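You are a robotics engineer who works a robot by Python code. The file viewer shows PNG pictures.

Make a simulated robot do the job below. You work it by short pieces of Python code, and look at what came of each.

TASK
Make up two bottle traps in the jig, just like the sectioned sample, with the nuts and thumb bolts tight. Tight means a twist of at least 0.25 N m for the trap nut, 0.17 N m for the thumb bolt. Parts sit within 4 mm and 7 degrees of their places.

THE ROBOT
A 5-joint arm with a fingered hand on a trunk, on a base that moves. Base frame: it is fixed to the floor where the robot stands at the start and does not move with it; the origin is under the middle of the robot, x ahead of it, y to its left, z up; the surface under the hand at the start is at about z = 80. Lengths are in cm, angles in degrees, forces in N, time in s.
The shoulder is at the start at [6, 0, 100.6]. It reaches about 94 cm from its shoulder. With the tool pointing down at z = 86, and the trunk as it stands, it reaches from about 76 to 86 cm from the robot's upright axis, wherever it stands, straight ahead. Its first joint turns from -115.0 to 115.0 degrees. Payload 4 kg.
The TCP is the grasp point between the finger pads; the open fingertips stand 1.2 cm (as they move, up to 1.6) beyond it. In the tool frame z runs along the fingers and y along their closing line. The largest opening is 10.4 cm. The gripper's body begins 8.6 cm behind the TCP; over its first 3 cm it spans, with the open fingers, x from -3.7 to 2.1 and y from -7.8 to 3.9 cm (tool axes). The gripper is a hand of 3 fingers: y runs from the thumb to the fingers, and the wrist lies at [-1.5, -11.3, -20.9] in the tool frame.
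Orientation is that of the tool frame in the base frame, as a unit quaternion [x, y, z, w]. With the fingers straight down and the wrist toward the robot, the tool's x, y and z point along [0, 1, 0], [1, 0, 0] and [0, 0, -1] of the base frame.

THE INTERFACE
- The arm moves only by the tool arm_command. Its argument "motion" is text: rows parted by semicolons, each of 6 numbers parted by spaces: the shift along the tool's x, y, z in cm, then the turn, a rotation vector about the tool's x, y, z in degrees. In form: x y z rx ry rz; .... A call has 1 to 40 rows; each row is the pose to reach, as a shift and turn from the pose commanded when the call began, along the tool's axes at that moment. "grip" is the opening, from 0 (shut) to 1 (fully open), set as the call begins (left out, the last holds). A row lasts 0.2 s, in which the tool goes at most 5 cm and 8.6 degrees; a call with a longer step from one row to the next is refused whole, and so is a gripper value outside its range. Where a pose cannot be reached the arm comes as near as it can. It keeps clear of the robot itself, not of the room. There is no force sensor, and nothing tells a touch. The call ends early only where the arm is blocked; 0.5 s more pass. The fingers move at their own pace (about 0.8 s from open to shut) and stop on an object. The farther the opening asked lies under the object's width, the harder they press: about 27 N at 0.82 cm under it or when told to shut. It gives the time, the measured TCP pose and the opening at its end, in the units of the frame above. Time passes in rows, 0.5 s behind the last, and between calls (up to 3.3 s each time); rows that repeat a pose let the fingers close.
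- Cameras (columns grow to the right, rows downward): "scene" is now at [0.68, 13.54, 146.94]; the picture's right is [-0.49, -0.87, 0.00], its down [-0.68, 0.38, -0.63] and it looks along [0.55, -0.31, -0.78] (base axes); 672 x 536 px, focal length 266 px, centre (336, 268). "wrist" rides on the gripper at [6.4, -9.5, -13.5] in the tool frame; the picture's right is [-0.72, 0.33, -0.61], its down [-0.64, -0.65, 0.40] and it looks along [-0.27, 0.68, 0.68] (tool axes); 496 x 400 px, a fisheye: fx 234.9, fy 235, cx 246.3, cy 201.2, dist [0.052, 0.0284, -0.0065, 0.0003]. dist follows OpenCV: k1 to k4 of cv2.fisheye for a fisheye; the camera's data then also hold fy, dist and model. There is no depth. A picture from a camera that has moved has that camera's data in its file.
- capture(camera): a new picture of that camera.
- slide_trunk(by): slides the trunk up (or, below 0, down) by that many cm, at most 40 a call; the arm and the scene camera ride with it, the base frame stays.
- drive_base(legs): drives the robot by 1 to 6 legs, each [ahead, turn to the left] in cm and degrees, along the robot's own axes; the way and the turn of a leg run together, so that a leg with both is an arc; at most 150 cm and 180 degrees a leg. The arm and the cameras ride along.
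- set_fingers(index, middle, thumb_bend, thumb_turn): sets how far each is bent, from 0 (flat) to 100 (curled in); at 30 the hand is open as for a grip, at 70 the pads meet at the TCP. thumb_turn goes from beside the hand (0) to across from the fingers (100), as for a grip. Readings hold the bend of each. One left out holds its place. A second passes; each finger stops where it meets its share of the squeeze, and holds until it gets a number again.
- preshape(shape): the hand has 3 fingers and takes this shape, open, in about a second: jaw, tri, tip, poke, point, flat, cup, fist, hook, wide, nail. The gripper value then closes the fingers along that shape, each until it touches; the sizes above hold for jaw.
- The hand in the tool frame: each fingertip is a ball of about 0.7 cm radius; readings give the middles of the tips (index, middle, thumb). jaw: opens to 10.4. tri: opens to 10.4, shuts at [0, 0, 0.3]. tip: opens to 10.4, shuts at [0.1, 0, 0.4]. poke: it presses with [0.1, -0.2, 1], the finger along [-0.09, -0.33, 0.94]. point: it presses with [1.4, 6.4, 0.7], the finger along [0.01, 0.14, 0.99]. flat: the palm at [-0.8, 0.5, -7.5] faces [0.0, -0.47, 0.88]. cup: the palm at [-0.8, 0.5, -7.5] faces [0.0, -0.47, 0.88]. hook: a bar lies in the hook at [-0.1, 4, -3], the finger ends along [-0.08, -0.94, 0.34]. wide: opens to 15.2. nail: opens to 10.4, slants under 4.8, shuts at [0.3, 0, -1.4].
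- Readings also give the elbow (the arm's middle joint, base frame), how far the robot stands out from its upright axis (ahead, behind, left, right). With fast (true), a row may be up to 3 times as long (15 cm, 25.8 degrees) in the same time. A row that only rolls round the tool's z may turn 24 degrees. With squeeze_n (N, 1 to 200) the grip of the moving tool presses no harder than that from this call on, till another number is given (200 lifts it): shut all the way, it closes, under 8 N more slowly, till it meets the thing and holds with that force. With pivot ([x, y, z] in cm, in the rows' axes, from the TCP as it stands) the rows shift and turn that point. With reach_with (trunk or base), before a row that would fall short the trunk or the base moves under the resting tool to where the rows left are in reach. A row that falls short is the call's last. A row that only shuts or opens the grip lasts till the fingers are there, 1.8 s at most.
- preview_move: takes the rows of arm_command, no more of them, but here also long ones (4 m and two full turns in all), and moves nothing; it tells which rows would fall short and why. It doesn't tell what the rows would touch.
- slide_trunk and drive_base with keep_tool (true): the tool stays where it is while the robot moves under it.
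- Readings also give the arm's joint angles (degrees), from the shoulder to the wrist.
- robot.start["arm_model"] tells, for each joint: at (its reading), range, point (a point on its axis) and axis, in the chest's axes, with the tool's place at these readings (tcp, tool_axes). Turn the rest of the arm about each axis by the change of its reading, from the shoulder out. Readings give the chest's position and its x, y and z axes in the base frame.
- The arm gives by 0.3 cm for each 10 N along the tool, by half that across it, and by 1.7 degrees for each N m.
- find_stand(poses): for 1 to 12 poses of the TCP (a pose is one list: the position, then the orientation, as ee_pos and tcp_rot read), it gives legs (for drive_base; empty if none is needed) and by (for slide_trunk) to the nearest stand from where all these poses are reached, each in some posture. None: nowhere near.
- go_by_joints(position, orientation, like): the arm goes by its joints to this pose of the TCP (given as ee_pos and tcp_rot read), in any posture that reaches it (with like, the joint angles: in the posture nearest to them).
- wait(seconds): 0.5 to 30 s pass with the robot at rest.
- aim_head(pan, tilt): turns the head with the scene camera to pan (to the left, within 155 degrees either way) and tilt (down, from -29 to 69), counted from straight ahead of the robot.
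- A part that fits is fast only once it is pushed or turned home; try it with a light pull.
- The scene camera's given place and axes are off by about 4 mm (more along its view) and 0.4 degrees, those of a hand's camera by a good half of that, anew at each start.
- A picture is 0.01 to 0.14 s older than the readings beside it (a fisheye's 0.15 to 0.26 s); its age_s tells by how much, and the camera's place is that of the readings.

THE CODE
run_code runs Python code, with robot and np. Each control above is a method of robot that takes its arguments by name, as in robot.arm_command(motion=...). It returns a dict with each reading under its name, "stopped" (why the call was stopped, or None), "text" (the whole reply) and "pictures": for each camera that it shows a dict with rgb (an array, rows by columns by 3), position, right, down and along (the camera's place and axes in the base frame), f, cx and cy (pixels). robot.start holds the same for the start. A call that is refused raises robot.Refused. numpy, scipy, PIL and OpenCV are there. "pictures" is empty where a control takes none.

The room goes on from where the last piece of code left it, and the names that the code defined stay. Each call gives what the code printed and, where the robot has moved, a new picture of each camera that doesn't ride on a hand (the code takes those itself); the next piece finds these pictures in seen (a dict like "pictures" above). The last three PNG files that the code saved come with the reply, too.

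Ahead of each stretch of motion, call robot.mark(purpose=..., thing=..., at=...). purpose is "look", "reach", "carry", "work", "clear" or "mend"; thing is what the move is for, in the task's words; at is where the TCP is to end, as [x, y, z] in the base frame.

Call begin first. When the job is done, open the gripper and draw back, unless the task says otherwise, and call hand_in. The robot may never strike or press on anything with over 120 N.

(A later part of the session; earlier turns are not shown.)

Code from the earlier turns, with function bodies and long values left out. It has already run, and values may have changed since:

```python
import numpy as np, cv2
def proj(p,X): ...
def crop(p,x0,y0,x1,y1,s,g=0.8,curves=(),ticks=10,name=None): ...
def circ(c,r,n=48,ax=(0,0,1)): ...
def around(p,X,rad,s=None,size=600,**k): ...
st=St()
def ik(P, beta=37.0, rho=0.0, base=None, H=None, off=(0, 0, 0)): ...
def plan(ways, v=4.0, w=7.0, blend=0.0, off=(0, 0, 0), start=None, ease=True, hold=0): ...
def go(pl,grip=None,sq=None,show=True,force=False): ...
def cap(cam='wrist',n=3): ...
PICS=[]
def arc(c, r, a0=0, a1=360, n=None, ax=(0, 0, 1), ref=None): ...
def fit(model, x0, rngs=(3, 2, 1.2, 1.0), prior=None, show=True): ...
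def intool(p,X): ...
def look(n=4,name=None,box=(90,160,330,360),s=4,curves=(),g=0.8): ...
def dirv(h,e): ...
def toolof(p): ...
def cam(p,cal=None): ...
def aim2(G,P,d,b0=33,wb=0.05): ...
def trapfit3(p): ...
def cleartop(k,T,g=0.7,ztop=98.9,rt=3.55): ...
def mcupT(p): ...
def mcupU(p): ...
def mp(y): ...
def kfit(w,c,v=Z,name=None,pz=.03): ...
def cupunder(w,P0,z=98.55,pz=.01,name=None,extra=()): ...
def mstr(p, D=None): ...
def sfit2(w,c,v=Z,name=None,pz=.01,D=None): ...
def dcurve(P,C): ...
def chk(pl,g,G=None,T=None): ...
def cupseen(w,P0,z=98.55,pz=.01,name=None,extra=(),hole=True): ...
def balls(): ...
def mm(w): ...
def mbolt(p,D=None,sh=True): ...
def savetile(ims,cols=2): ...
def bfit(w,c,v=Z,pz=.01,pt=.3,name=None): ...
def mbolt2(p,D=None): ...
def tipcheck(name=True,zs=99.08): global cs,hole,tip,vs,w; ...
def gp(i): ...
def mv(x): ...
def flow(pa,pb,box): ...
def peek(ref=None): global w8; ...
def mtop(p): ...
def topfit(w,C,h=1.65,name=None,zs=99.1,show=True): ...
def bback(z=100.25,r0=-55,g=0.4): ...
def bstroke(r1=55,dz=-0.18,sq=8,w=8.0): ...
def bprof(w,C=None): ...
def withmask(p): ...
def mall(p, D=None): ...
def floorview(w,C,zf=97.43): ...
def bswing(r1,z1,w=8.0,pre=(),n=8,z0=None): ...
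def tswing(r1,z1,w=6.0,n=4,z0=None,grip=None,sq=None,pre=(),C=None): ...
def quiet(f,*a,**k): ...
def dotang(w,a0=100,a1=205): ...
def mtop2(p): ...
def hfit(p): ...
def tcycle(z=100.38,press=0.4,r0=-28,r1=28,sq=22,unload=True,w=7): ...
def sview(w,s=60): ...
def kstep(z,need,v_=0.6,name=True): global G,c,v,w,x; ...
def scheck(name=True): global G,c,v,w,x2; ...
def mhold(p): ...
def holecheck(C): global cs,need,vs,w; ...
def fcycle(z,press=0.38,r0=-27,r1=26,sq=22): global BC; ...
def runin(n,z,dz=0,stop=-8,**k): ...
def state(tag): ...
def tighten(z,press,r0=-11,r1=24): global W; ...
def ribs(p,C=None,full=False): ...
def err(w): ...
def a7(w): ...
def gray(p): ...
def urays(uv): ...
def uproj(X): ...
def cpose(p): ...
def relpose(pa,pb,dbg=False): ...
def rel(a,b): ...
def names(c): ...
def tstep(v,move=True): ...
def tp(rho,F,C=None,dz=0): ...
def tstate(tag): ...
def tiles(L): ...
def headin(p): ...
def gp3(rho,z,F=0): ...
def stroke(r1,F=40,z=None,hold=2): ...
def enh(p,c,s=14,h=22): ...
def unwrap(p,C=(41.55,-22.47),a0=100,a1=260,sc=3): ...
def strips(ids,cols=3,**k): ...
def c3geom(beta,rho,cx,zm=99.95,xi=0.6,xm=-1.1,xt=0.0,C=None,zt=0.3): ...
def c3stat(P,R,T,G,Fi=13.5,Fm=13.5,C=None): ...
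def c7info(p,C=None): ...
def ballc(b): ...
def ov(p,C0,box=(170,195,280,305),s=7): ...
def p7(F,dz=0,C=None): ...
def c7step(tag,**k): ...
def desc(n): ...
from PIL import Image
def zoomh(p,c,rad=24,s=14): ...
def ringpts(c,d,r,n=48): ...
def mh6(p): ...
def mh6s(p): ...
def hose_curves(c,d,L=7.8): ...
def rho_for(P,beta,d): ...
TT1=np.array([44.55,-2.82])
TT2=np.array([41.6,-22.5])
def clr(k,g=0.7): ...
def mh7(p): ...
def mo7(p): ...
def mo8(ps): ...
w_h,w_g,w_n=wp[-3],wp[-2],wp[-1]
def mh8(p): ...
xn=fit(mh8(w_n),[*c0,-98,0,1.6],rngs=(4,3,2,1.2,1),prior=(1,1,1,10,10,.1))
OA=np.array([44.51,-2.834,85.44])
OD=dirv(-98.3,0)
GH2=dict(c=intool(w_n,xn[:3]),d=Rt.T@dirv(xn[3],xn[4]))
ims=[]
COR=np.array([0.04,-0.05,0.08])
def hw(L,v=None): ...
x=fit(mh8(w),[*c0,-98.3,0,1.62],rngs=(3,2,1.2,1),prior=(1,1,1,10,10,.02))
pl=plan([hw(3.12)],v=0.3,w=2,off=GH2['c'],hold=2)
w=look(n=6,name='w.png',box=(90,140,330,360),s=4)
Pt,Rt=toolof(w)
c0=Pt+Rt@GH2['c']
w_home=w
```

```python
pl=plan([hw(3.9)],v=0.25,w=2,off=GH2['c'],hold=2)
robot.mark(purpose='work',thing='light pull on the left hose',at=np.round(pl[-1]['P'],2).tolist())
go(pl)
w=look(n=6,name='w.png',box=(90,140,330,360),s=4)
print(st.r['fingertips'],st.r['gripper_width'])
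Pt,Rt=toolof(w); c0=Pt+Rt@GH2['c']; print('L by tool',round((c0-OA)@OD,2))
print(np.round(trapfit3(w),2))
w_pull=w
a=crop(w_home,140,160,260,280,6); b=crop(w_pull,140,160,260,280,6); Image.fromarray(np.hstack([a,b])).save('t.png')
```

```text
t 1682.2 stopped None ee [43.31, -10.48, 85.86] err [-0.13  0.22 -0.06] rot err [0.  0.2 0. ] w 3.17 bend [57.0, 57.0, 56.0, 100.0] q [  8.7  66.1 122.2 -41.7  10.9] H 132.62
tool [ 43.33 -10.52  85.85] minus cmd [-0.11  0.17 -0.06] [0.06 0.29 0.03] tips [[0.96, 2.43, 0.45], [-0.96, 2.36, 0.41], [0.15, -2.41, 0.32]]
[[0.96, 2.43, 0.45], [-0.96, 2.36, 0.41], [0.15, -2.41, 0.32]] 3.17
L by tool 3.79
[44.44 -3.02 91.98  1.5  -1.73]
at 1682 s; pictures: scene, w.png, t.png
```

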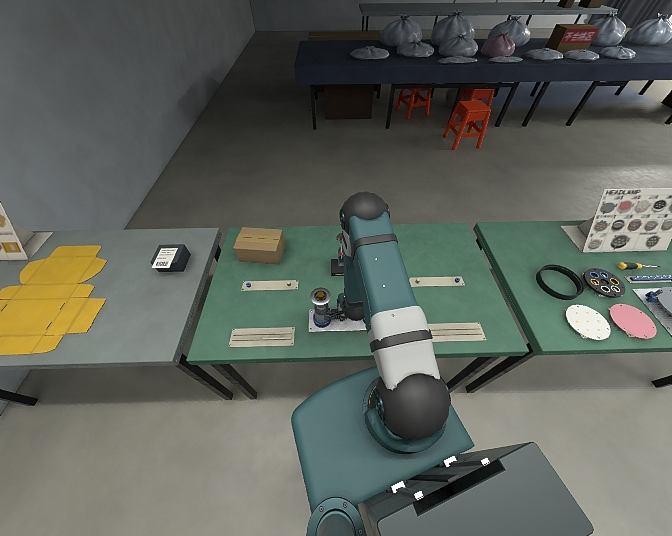

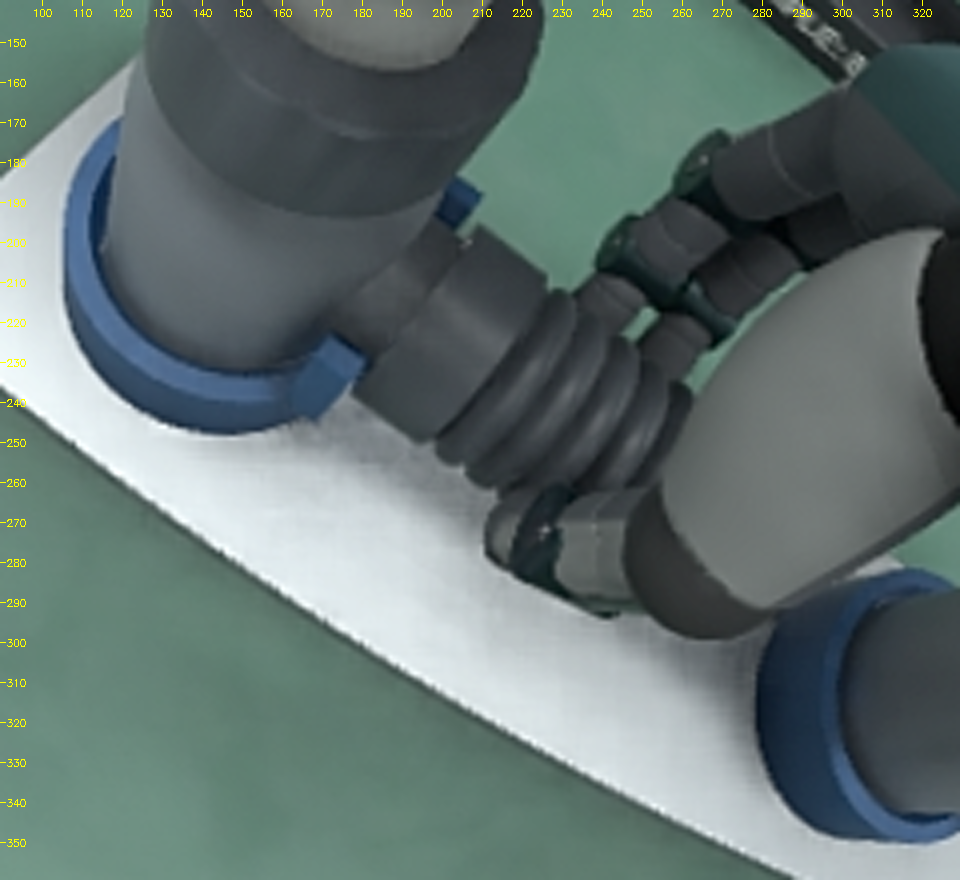

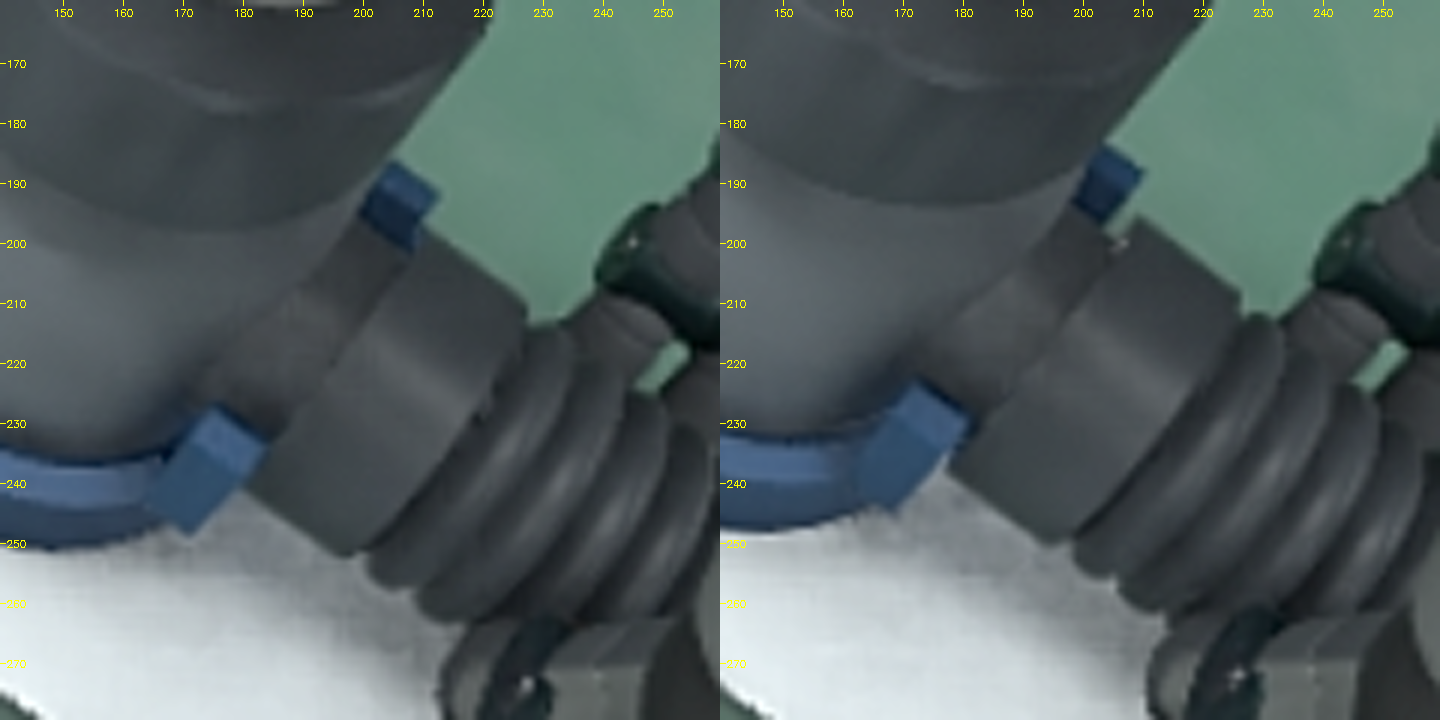

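```python
pl=plan([hw(3.58)],v=0.25,w=2,off=GH2['c'],hold=0)
robot.mark(purpose='clear',thing='hose of the left trap',at=[43.0,-12.0,109.0])
go(pl)
go(plan([(*st.P,st.beta,st.rho)],hold=3),grip=0.6)
P0=st.P.copy()
pl=plan([(P0[0],P0[1]-0.1,89.5,st.beta,st.rho,1.0),(43.2,-11.8,96,34,10),(43.0,-12.0,104,34,8),(43.0,-12.0,109,34,-6)],v=2.2,w=5,blend=2,hold=2)
cl=np.array([(cleartop(k,TT1,0.62,ztop=100.6),cleartop(k,TT2,0.62,ztop=100.6)) for k in pl])
print(np.round(cl.min(0),1),all(k['ok'] for k in pl),np.round(pl[-1]['q'],1))
w=look(n=2,name='t.png',box=(90,140,330,360),s=4)
```

```text
t 1683.1 stopped None ee [43.37, -10.26, 85.83] err [-0.12  0.12 -0.08] rot err [ 0.   0.  -0.1] w 3.19 bend [57.0, 58.0, 56.0, 100.0] q [  8.4  66.1 122.1 -41.6  11.2] H 132.56
t 1684.8 stopped None ee [43.37, -10.24, 85.82] err [-0.12  0.14 -0.09] rot err [ 0.   0.  -0.1] w 6.27 bend [46.0, 46.0, 47.0, 99.0] q [  8.4  66.1 122.1 -41.6  11.2] H 132.56
[3.2 2.7] True [  9.3  21.2 139.7 -14.9  -6. ]
tool [ 43.36 -10.3   85.88] minus cmd [-0.13  0.08 -0.02] [0.04 0.04 0.02] tips [[0.93, 3.89, 0.35], [-0.96, 3.88, 0.41], [-0.03, -3.88, 0.28]]
at 1685 s; pictures: scene, t.png
```

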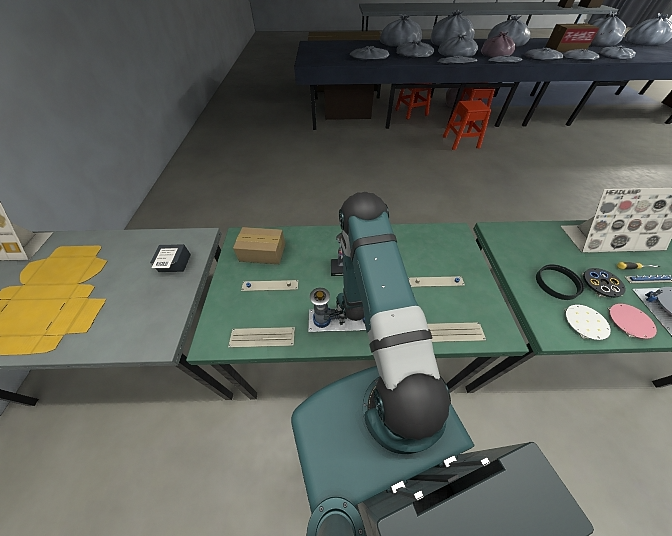

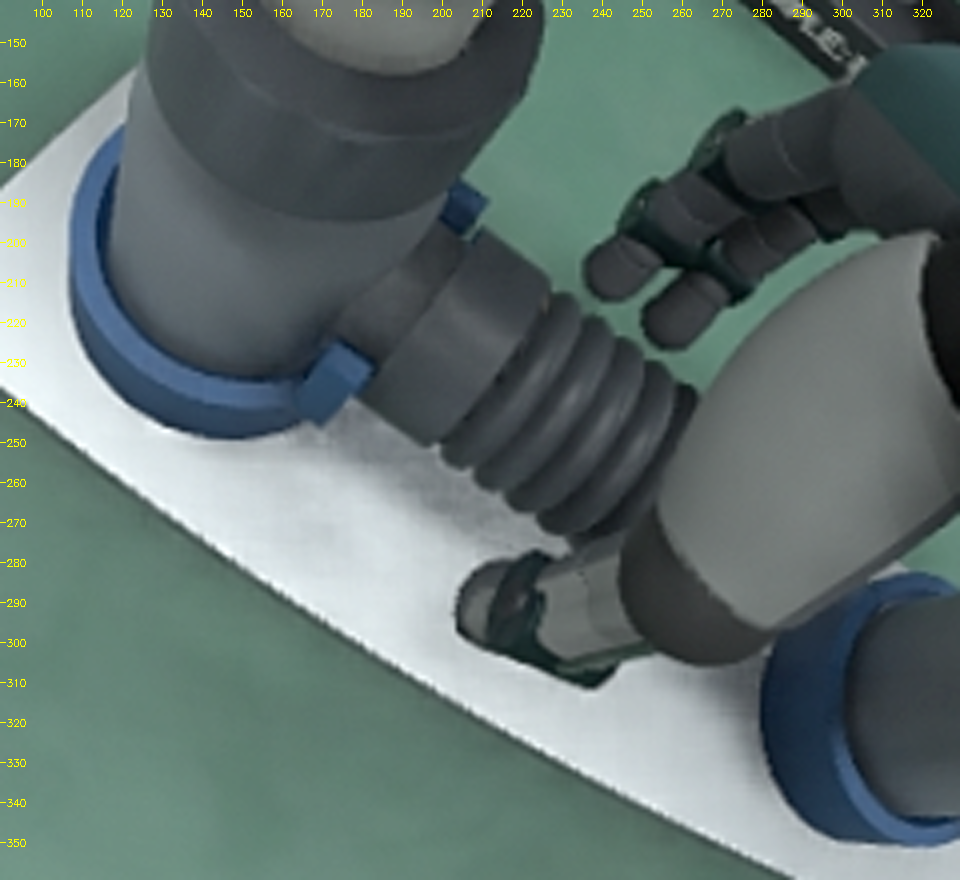

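```python
Pt,Rt=toolof(w)
def vcam(k):
    q=dict(w); 
    for key in ('right','down','along'): q[key]=k['R']@(Rt.T@np.asarray(w[key]))
    q['position']=k['P']+k['R']@(Rt.T@(np.asarray(w['position'])-Pt)); return q
pts=np.array([[44.5,-2.8,100],[44.5,-2.8,82],[41.6,-22.5,100],[41.6,-22.5,82],[40.0,-33.5,85.4],[68.2,-16.2,102],[68.2,-16.2,82]])
for P,b,r_ in [((43,-12,109),34,-6),((43,-14,110),34,-20),((45,-18,111),30,-20),((47,-20,111),30,-10),((47,-24,111),30,-5),((48,-14,112),25,-15)]:
    k=ik(P,b,r_); print(P,b,r_,k['ok'],np.round(k['q'],0),np.round(proj(vcam(k),pts)).astype(int).tolist())
Image.fromarray(np.clip(w['rgb'],0,255).astype(np.uint8)).resize((992,800),Image.LANCZOS).save('w.png')
```

```text
(43, -12, 109) 34 -6 True [  9.  21. 140. -15.  -6.] [[134, 190], [109, 230], [245, 326], [182, 317], [230, 358], [293, 164], [228, 201]]
(43, -14, 110) 34 -20 True [ 11.  19. 140. -13. -20.] [[132, 158], [98, 197], [208, 317], [148, 301], [187, 352], [290, 175], [219, 200]]
(45, -18, 111) 30 -20 True [ 16.  20. 133.  -3. -20.] [[91, 140], [79, 183], [180, 299], [136, 283], [177, 333], [273, 146], [207, 177]]
(47, -20, 111) 30 -10 True [ 19.  22. 129.  -1. -10.] [[45, 169], [56, 210], [173, 308], [136, 295], [188, 336], [243, 126], [187, 171]]
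(47, -24, 111) 30 -5 True [ 24.  23. 127.  -1.  -5.] [[2, 178], [33, 219], [153, 298], [127, 291], [185, 324], [204, 100], [161, 158]]
(48, -14, 112) 25 -15 True [ 11.  23. 123.   9. -15.] [[98, 188], [94, 211], [189, 333], [151, 304], [189, 352], [285, 174], [221, 197]]
at 1685 s; pictures: w.png
```

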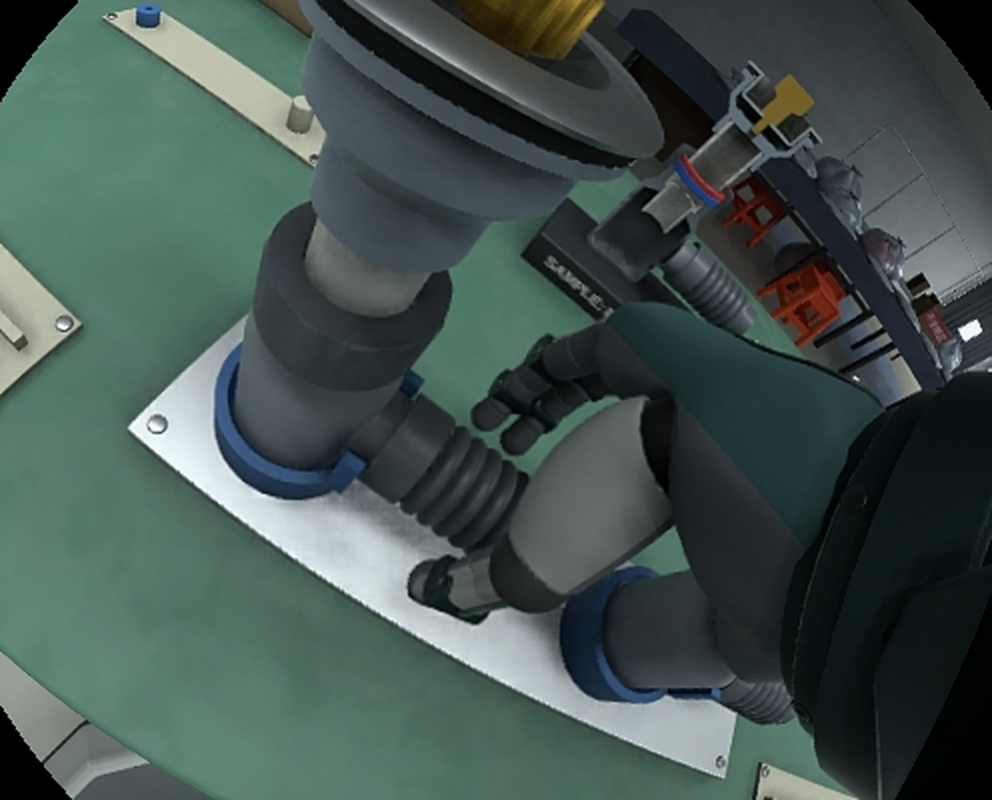

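```python
P0=st.P.copy()
pl=plan([(P0[0],P0[1]-0.1,89.5,st.beta,st.rho,1.2),(43.2,-11.8,96,34,10),(43.2,-12.2,105,34,8),(45,-18,112,30,-15)],v=2.4,w=5,blend=2.5,hold=2)
cl=np.array([(cleartop(k,TT1,0.62,ztop=100.9),cleartop(k,TT2,0.62,ztop=100.9)) for k in pl])
print(np.round(cl.min(0),1),all(k['ok'] for k in pl),len(pl))
robot.mark(purpose='clear',thing='the two finished traps',at=[45,-18,112])
go(pl)
wf=cam(cap('wrist',8))
Image.fromarray(np.clip(wf['rgb'],0,255).astype(np.uint8)).resize((1240,1000),Image.LANCZOS).save('w.png')
```

```text
[3.2 2.6] True 18
t 1688.5 stopped None ee [44.8, -17.79, 111.86] err [-0.2   0.21 -0.14] rot err [-0.1  0.1  0.3] w 6.27 bend [46.0, 46.0, 47.0, 99.0] q [ 16.4  18.6 132.7  -1.2 -15. ] H 132.56
at 1689 s; pictures: scene, w.png
```

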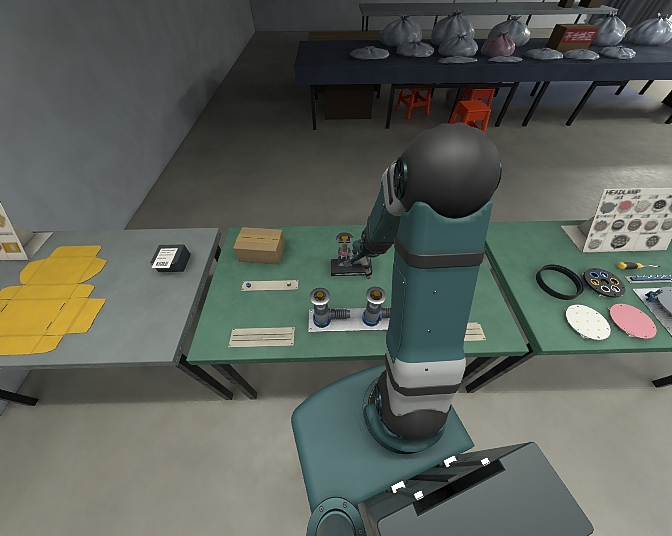

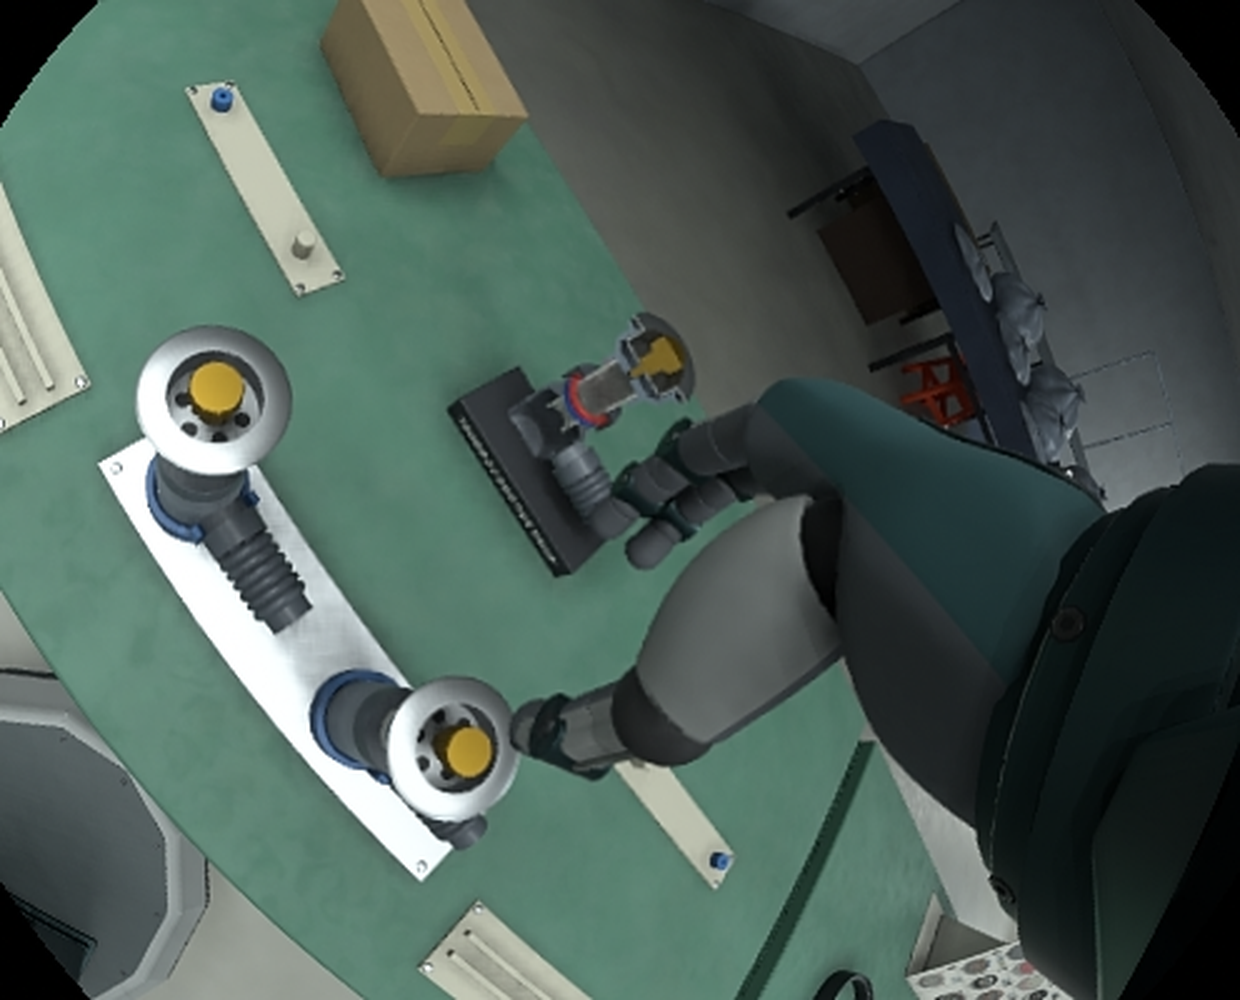

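```python
sf=cam(cap('scene',8))
def mrim(p):
    def m(x):
        c=x[:3]
        return [(p,arc(c,3.55,0,360,n=60),'rgb',0)]
    return m
def mhead(p):
    def m(x):
        return [(p,arc(x[:3],x[3],0,360,n=30),'rgb',0)]
    return m
def mring(p,a0,a1):
    def m(x):
        return [(p,arc(x[:3],3.63,a0,a1,n=24),'rgb',0)]
    return m
res={}
for nm,C in (('left',(44.5,-2.85)),('right',(41.55,-22.45))):
    xr=fit(mrim(wf),[*C,98.9],rngs=(4,3,2,1.2,1),prior=(1,1,.5))
    xb=fit(mhead(wf),[*C,100.8,1.0],rngs=(3,2,1.2,1),prior=(1,1,.5,.03))
    res[nm]=(xr,xb)
ims=[]
for nm,C in (('left',(44.5,-2.85)),('right',(41.55,-22.45))):
    xr,xb=res[nm]
    ims.append(around(wf,(*C,93),9,size=700,curves=[circ(xr,3.55),circ(xb[:3],xb[3]),circ(np.array([*xr[:2],83.3]),3.63)]))
Image.fromarray(ims[0]).save('w.png'); Image.fromarray(ims[1]).save('t.png')
crop(sf,295,225,400,340,9,name='s.png',curves=[circ(np.array([*res[n][0][:2],83.3]),3.63) for n in res]+[circ(res[n][0],3.55) for n in res]);
```

```text
fit [44.537 -2.967 99.45 ] sd [0.012 0.01  0.035] n 56 med 0.13 per curve [(53, 60)]
fit [ 44.419  -3.056 100.881   1.145] sd [0.118 0.105 0.364 0.018] n 34 med 0.15 per curve [(30, 30)]
fit [ 41.577 -22.404  99.475] sd [0.017 0.029 0.064] n 61 med 0.22 per curve [(58, 60)]
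fit [ 41.544 -22.347 100.894   1.139] sd [0.041 0.092 0.192 0.009] n 33 med 0.08 per curve [(29, 30)]
at 1689 s; pictures: w.png, t.png, s.png
```

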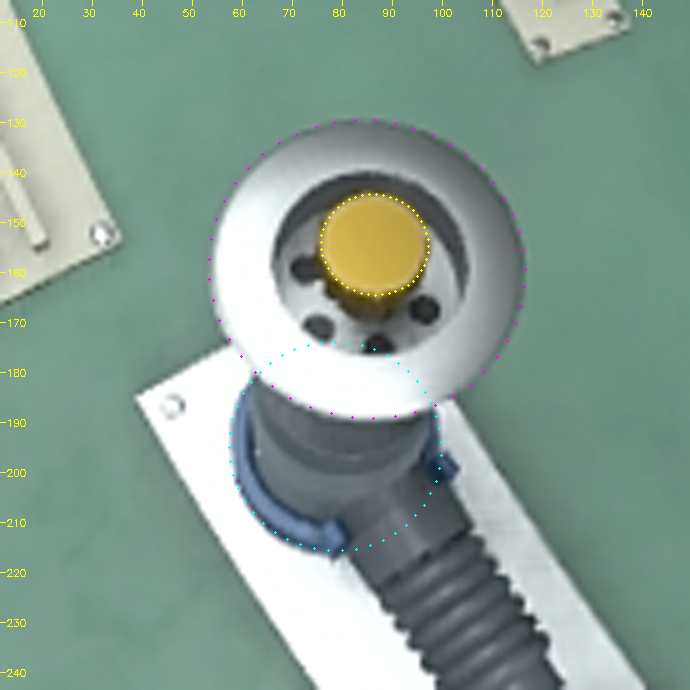

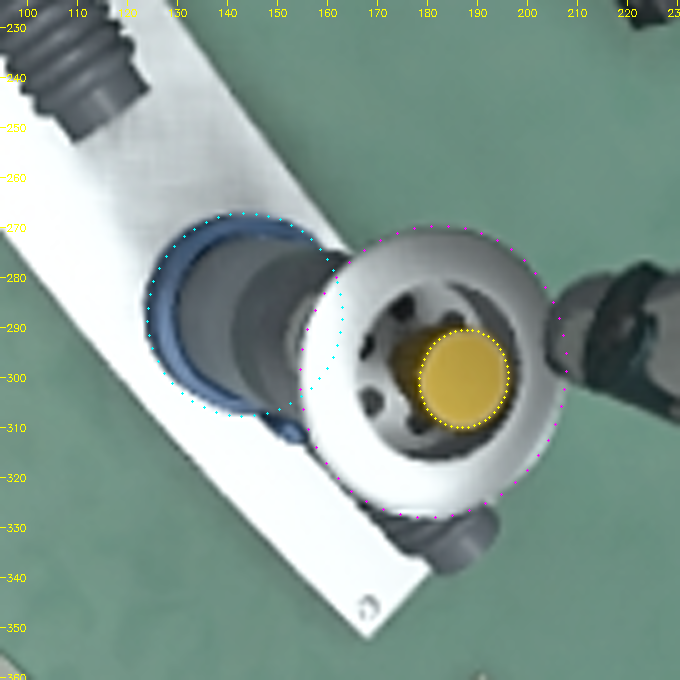

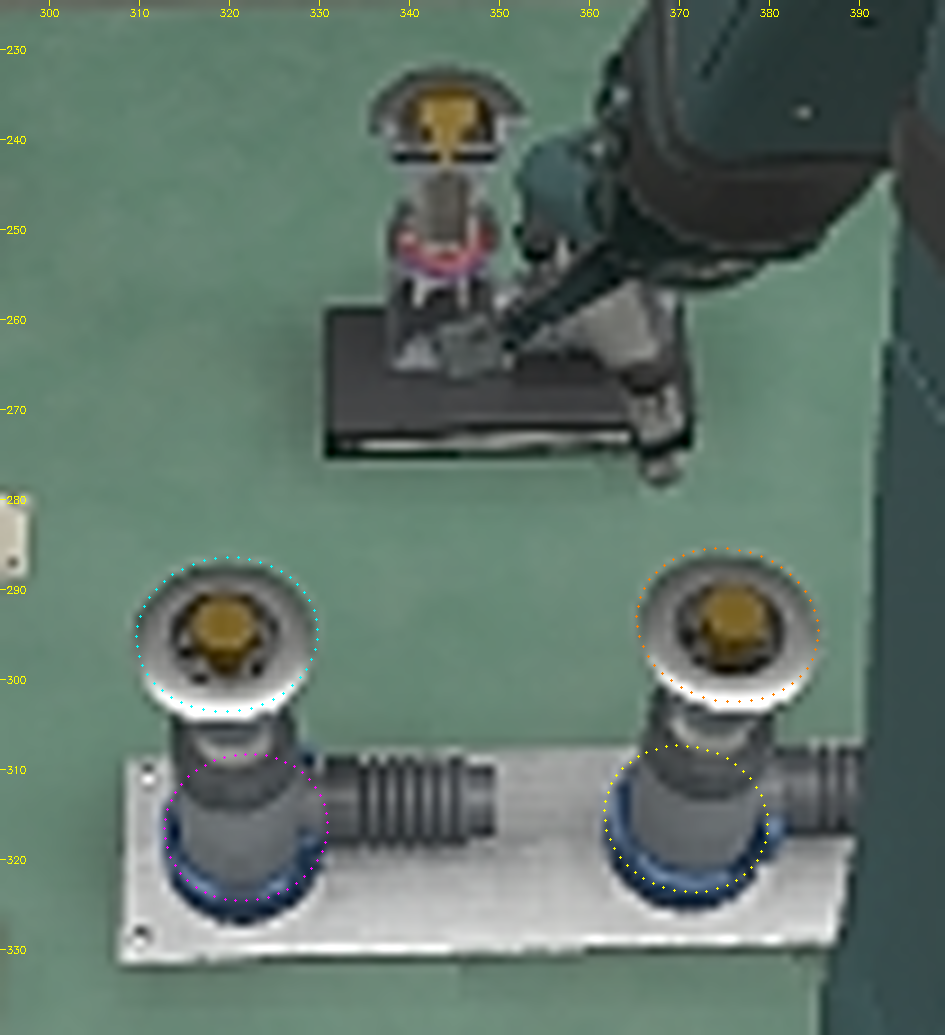

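```python
pl=plan([(37,-36,118,30,-5)],v=2.6,w=5,hold=1)
print(all(k['ok'] for k in pl),np.round(pl[-1]['q'],1),len(pl))
robot.mark(purpose='clear',thing='the two finished traps',at=[37,-36,118])
go(pl,grip=1.0)
sf=cam(cap('scene',8)); wf2=cam(cap('wrist',4))
crop(sf,220,215,440,365,5,name='s.png')
Image.fromarray(np.clip(wf2['rgb'],0,255).astype(np.uint8)).resize((992,800),Image.LANCZOS).save('w.png')
```

```text
True [ 44.3   7.2 134.6   8.2  -5. ] 11
t 1690.9 stopped None ee [37.03, -35.82, 117.86] err [ 0.03  0.18 -0.14] rot err [-0.1 -0.   0.1] w 9.81 bend [30.0, 30.0, 34.0, 97.0] q [ 44.    7.4 134.6   8.   -4.9] H 132.56
at 1697 s; pictures: scene, s.png, w.png
```

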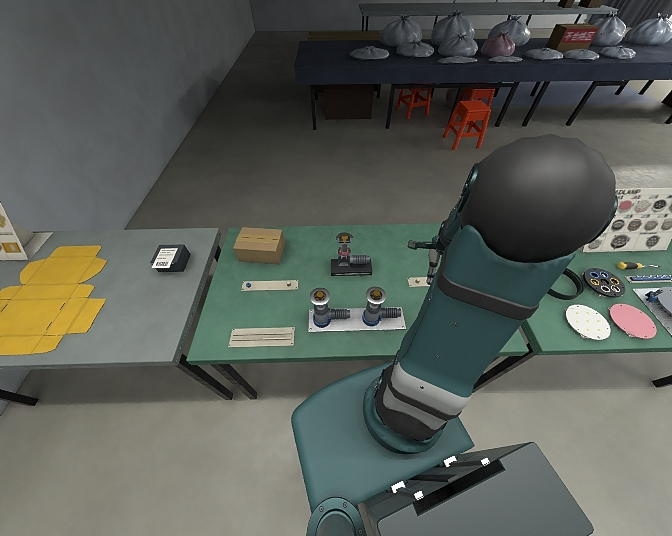

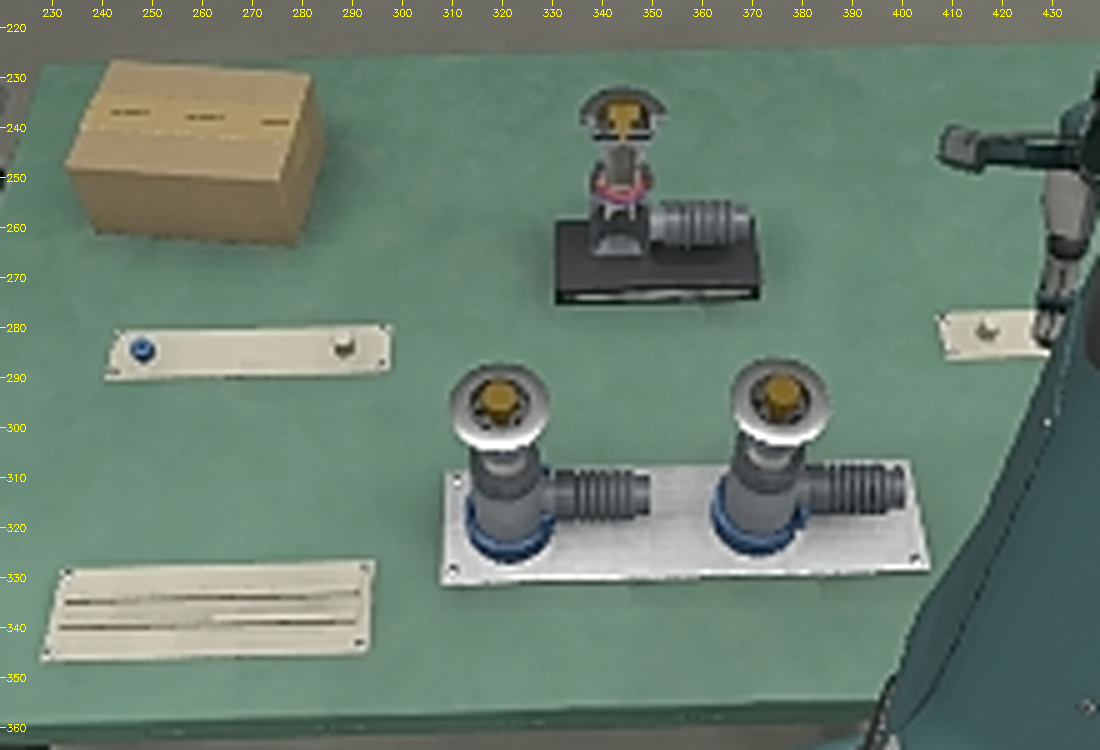

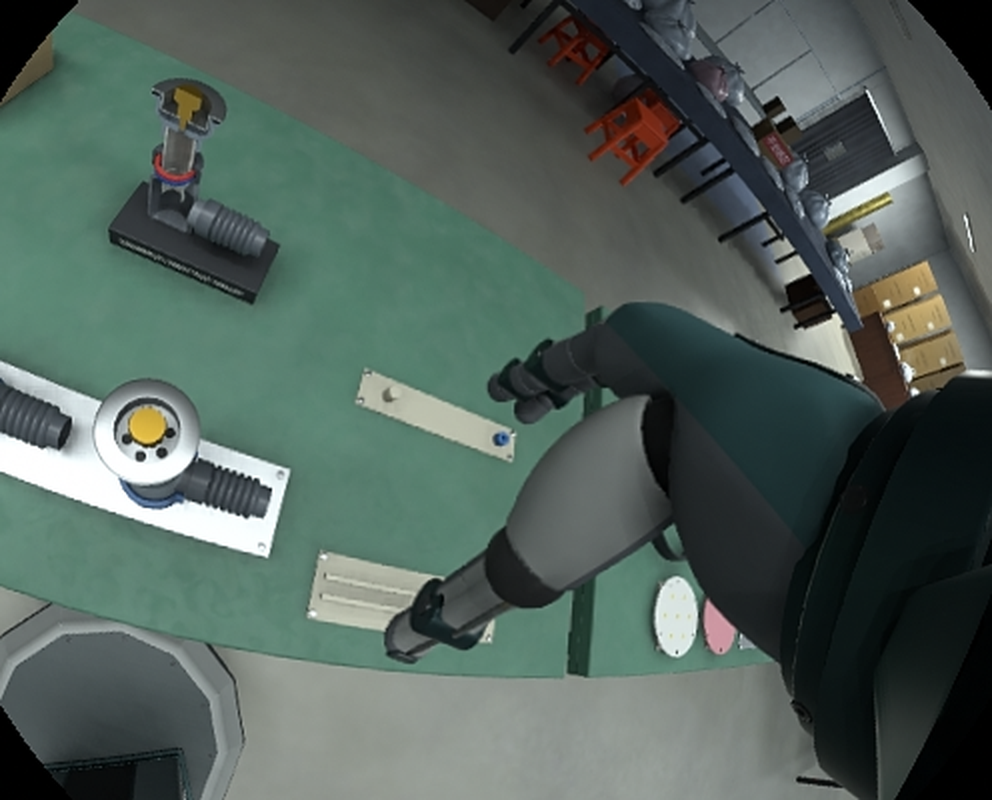

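```python
for nm,p,A in (('left',wf,np.array([44.52,-2.95,85.44])),('right',wf2,np.array([41.58,-22.42,85.44]))):
    x=fit(mh6(p),[*(A+OD*3.5),-98.5,0,7.59,1.59],rngs=(4,3,2,1.2,1),prior=(.5,.5,0.05,5,1,0.02,0.02))
    print(nm,'mouth from axis %.2f heading %.1f pitch %.1f z %.2f'%((x[:3]-A)@OD,x[3],x[4],x[2]))
    around(p,A+OD*6,7,size=600,curves=hose_curves(x[:3],dirv(x[3],x[4]),7.59),name='w.png' if nm=='left' else 't.png')
s0=robot.start['pictures']['scene']
Image.fromarray(s0['rgb']).resize((1008,804),Image.LANCZOS).save('s.png')
```

```text
fit [ 44.029  -6.75   85.431 -98.795  -0.746   7.213   1.579] sd [0.007 0.015 0.017 0.103 0.447 0.013 0.005] n 60 med 0.06 per curve [(8, 8), (8, 8), (6, 6), (6, 6), (23, 23), (2, 21)]
left mouth from axis 3.83 heading -98.8 pitch -0.7 z 85.43
fit [ 41.12  -26.068  85.428 -98.765  -1.262   7.583   1.576] sd [0.011 0.013 0.027 0.147 0.488 0.011 0.009] n 75 med 0.11 per curve [(8, 8), (8, 8), (6, 6), (6, 6), (23, 23), (17, 21)]
right mouth from axis 3.68 heading -98.8 pitch -1.3 z 85.43
at 1697 s; pictures: w.png, t.png, s.png
```

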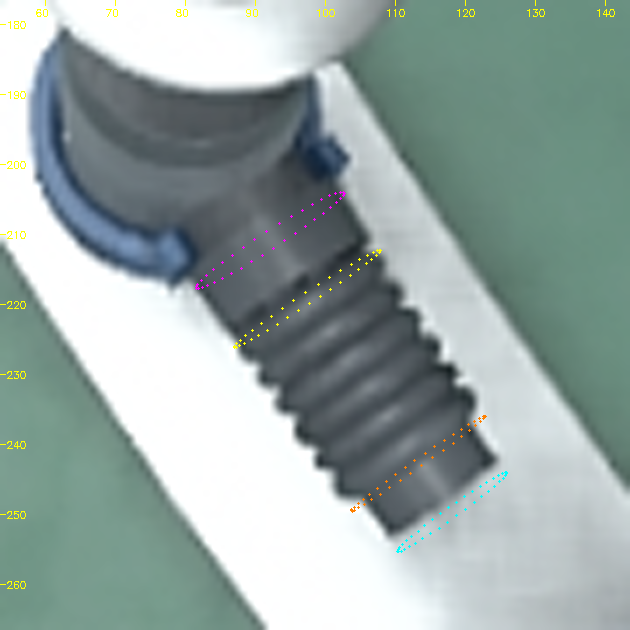

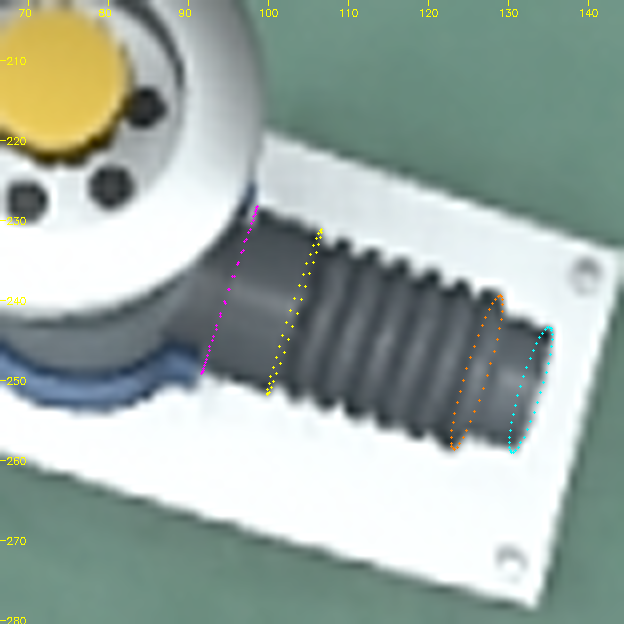

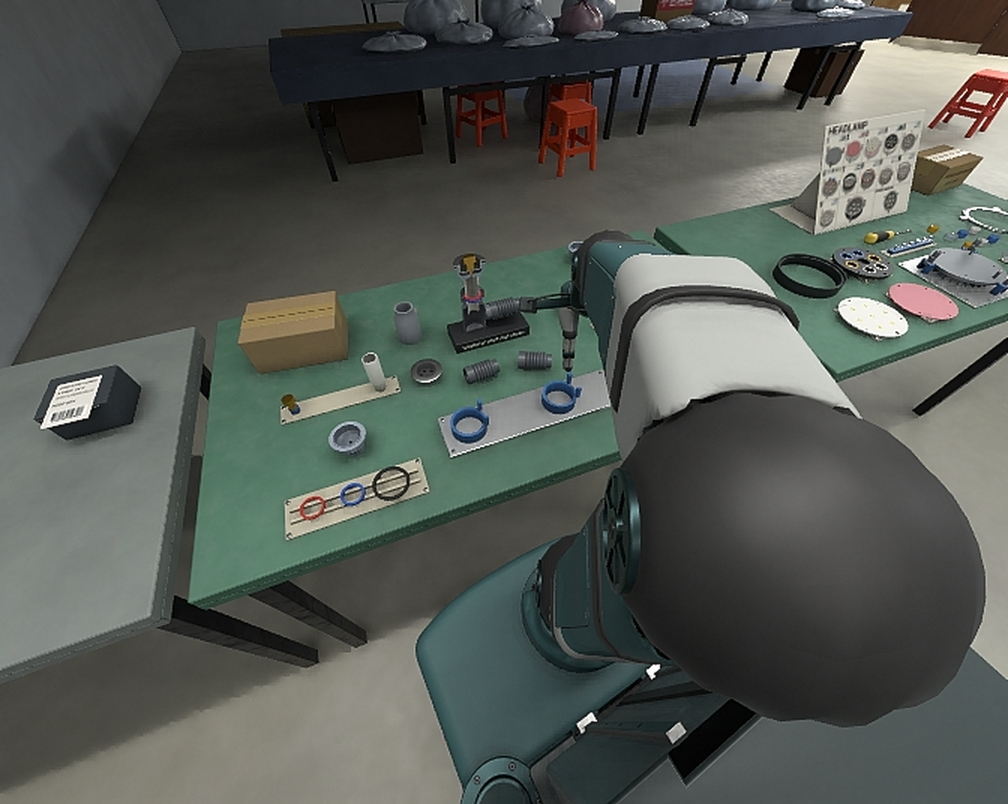

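Request:
hand_in()

```text
Handed in.
```

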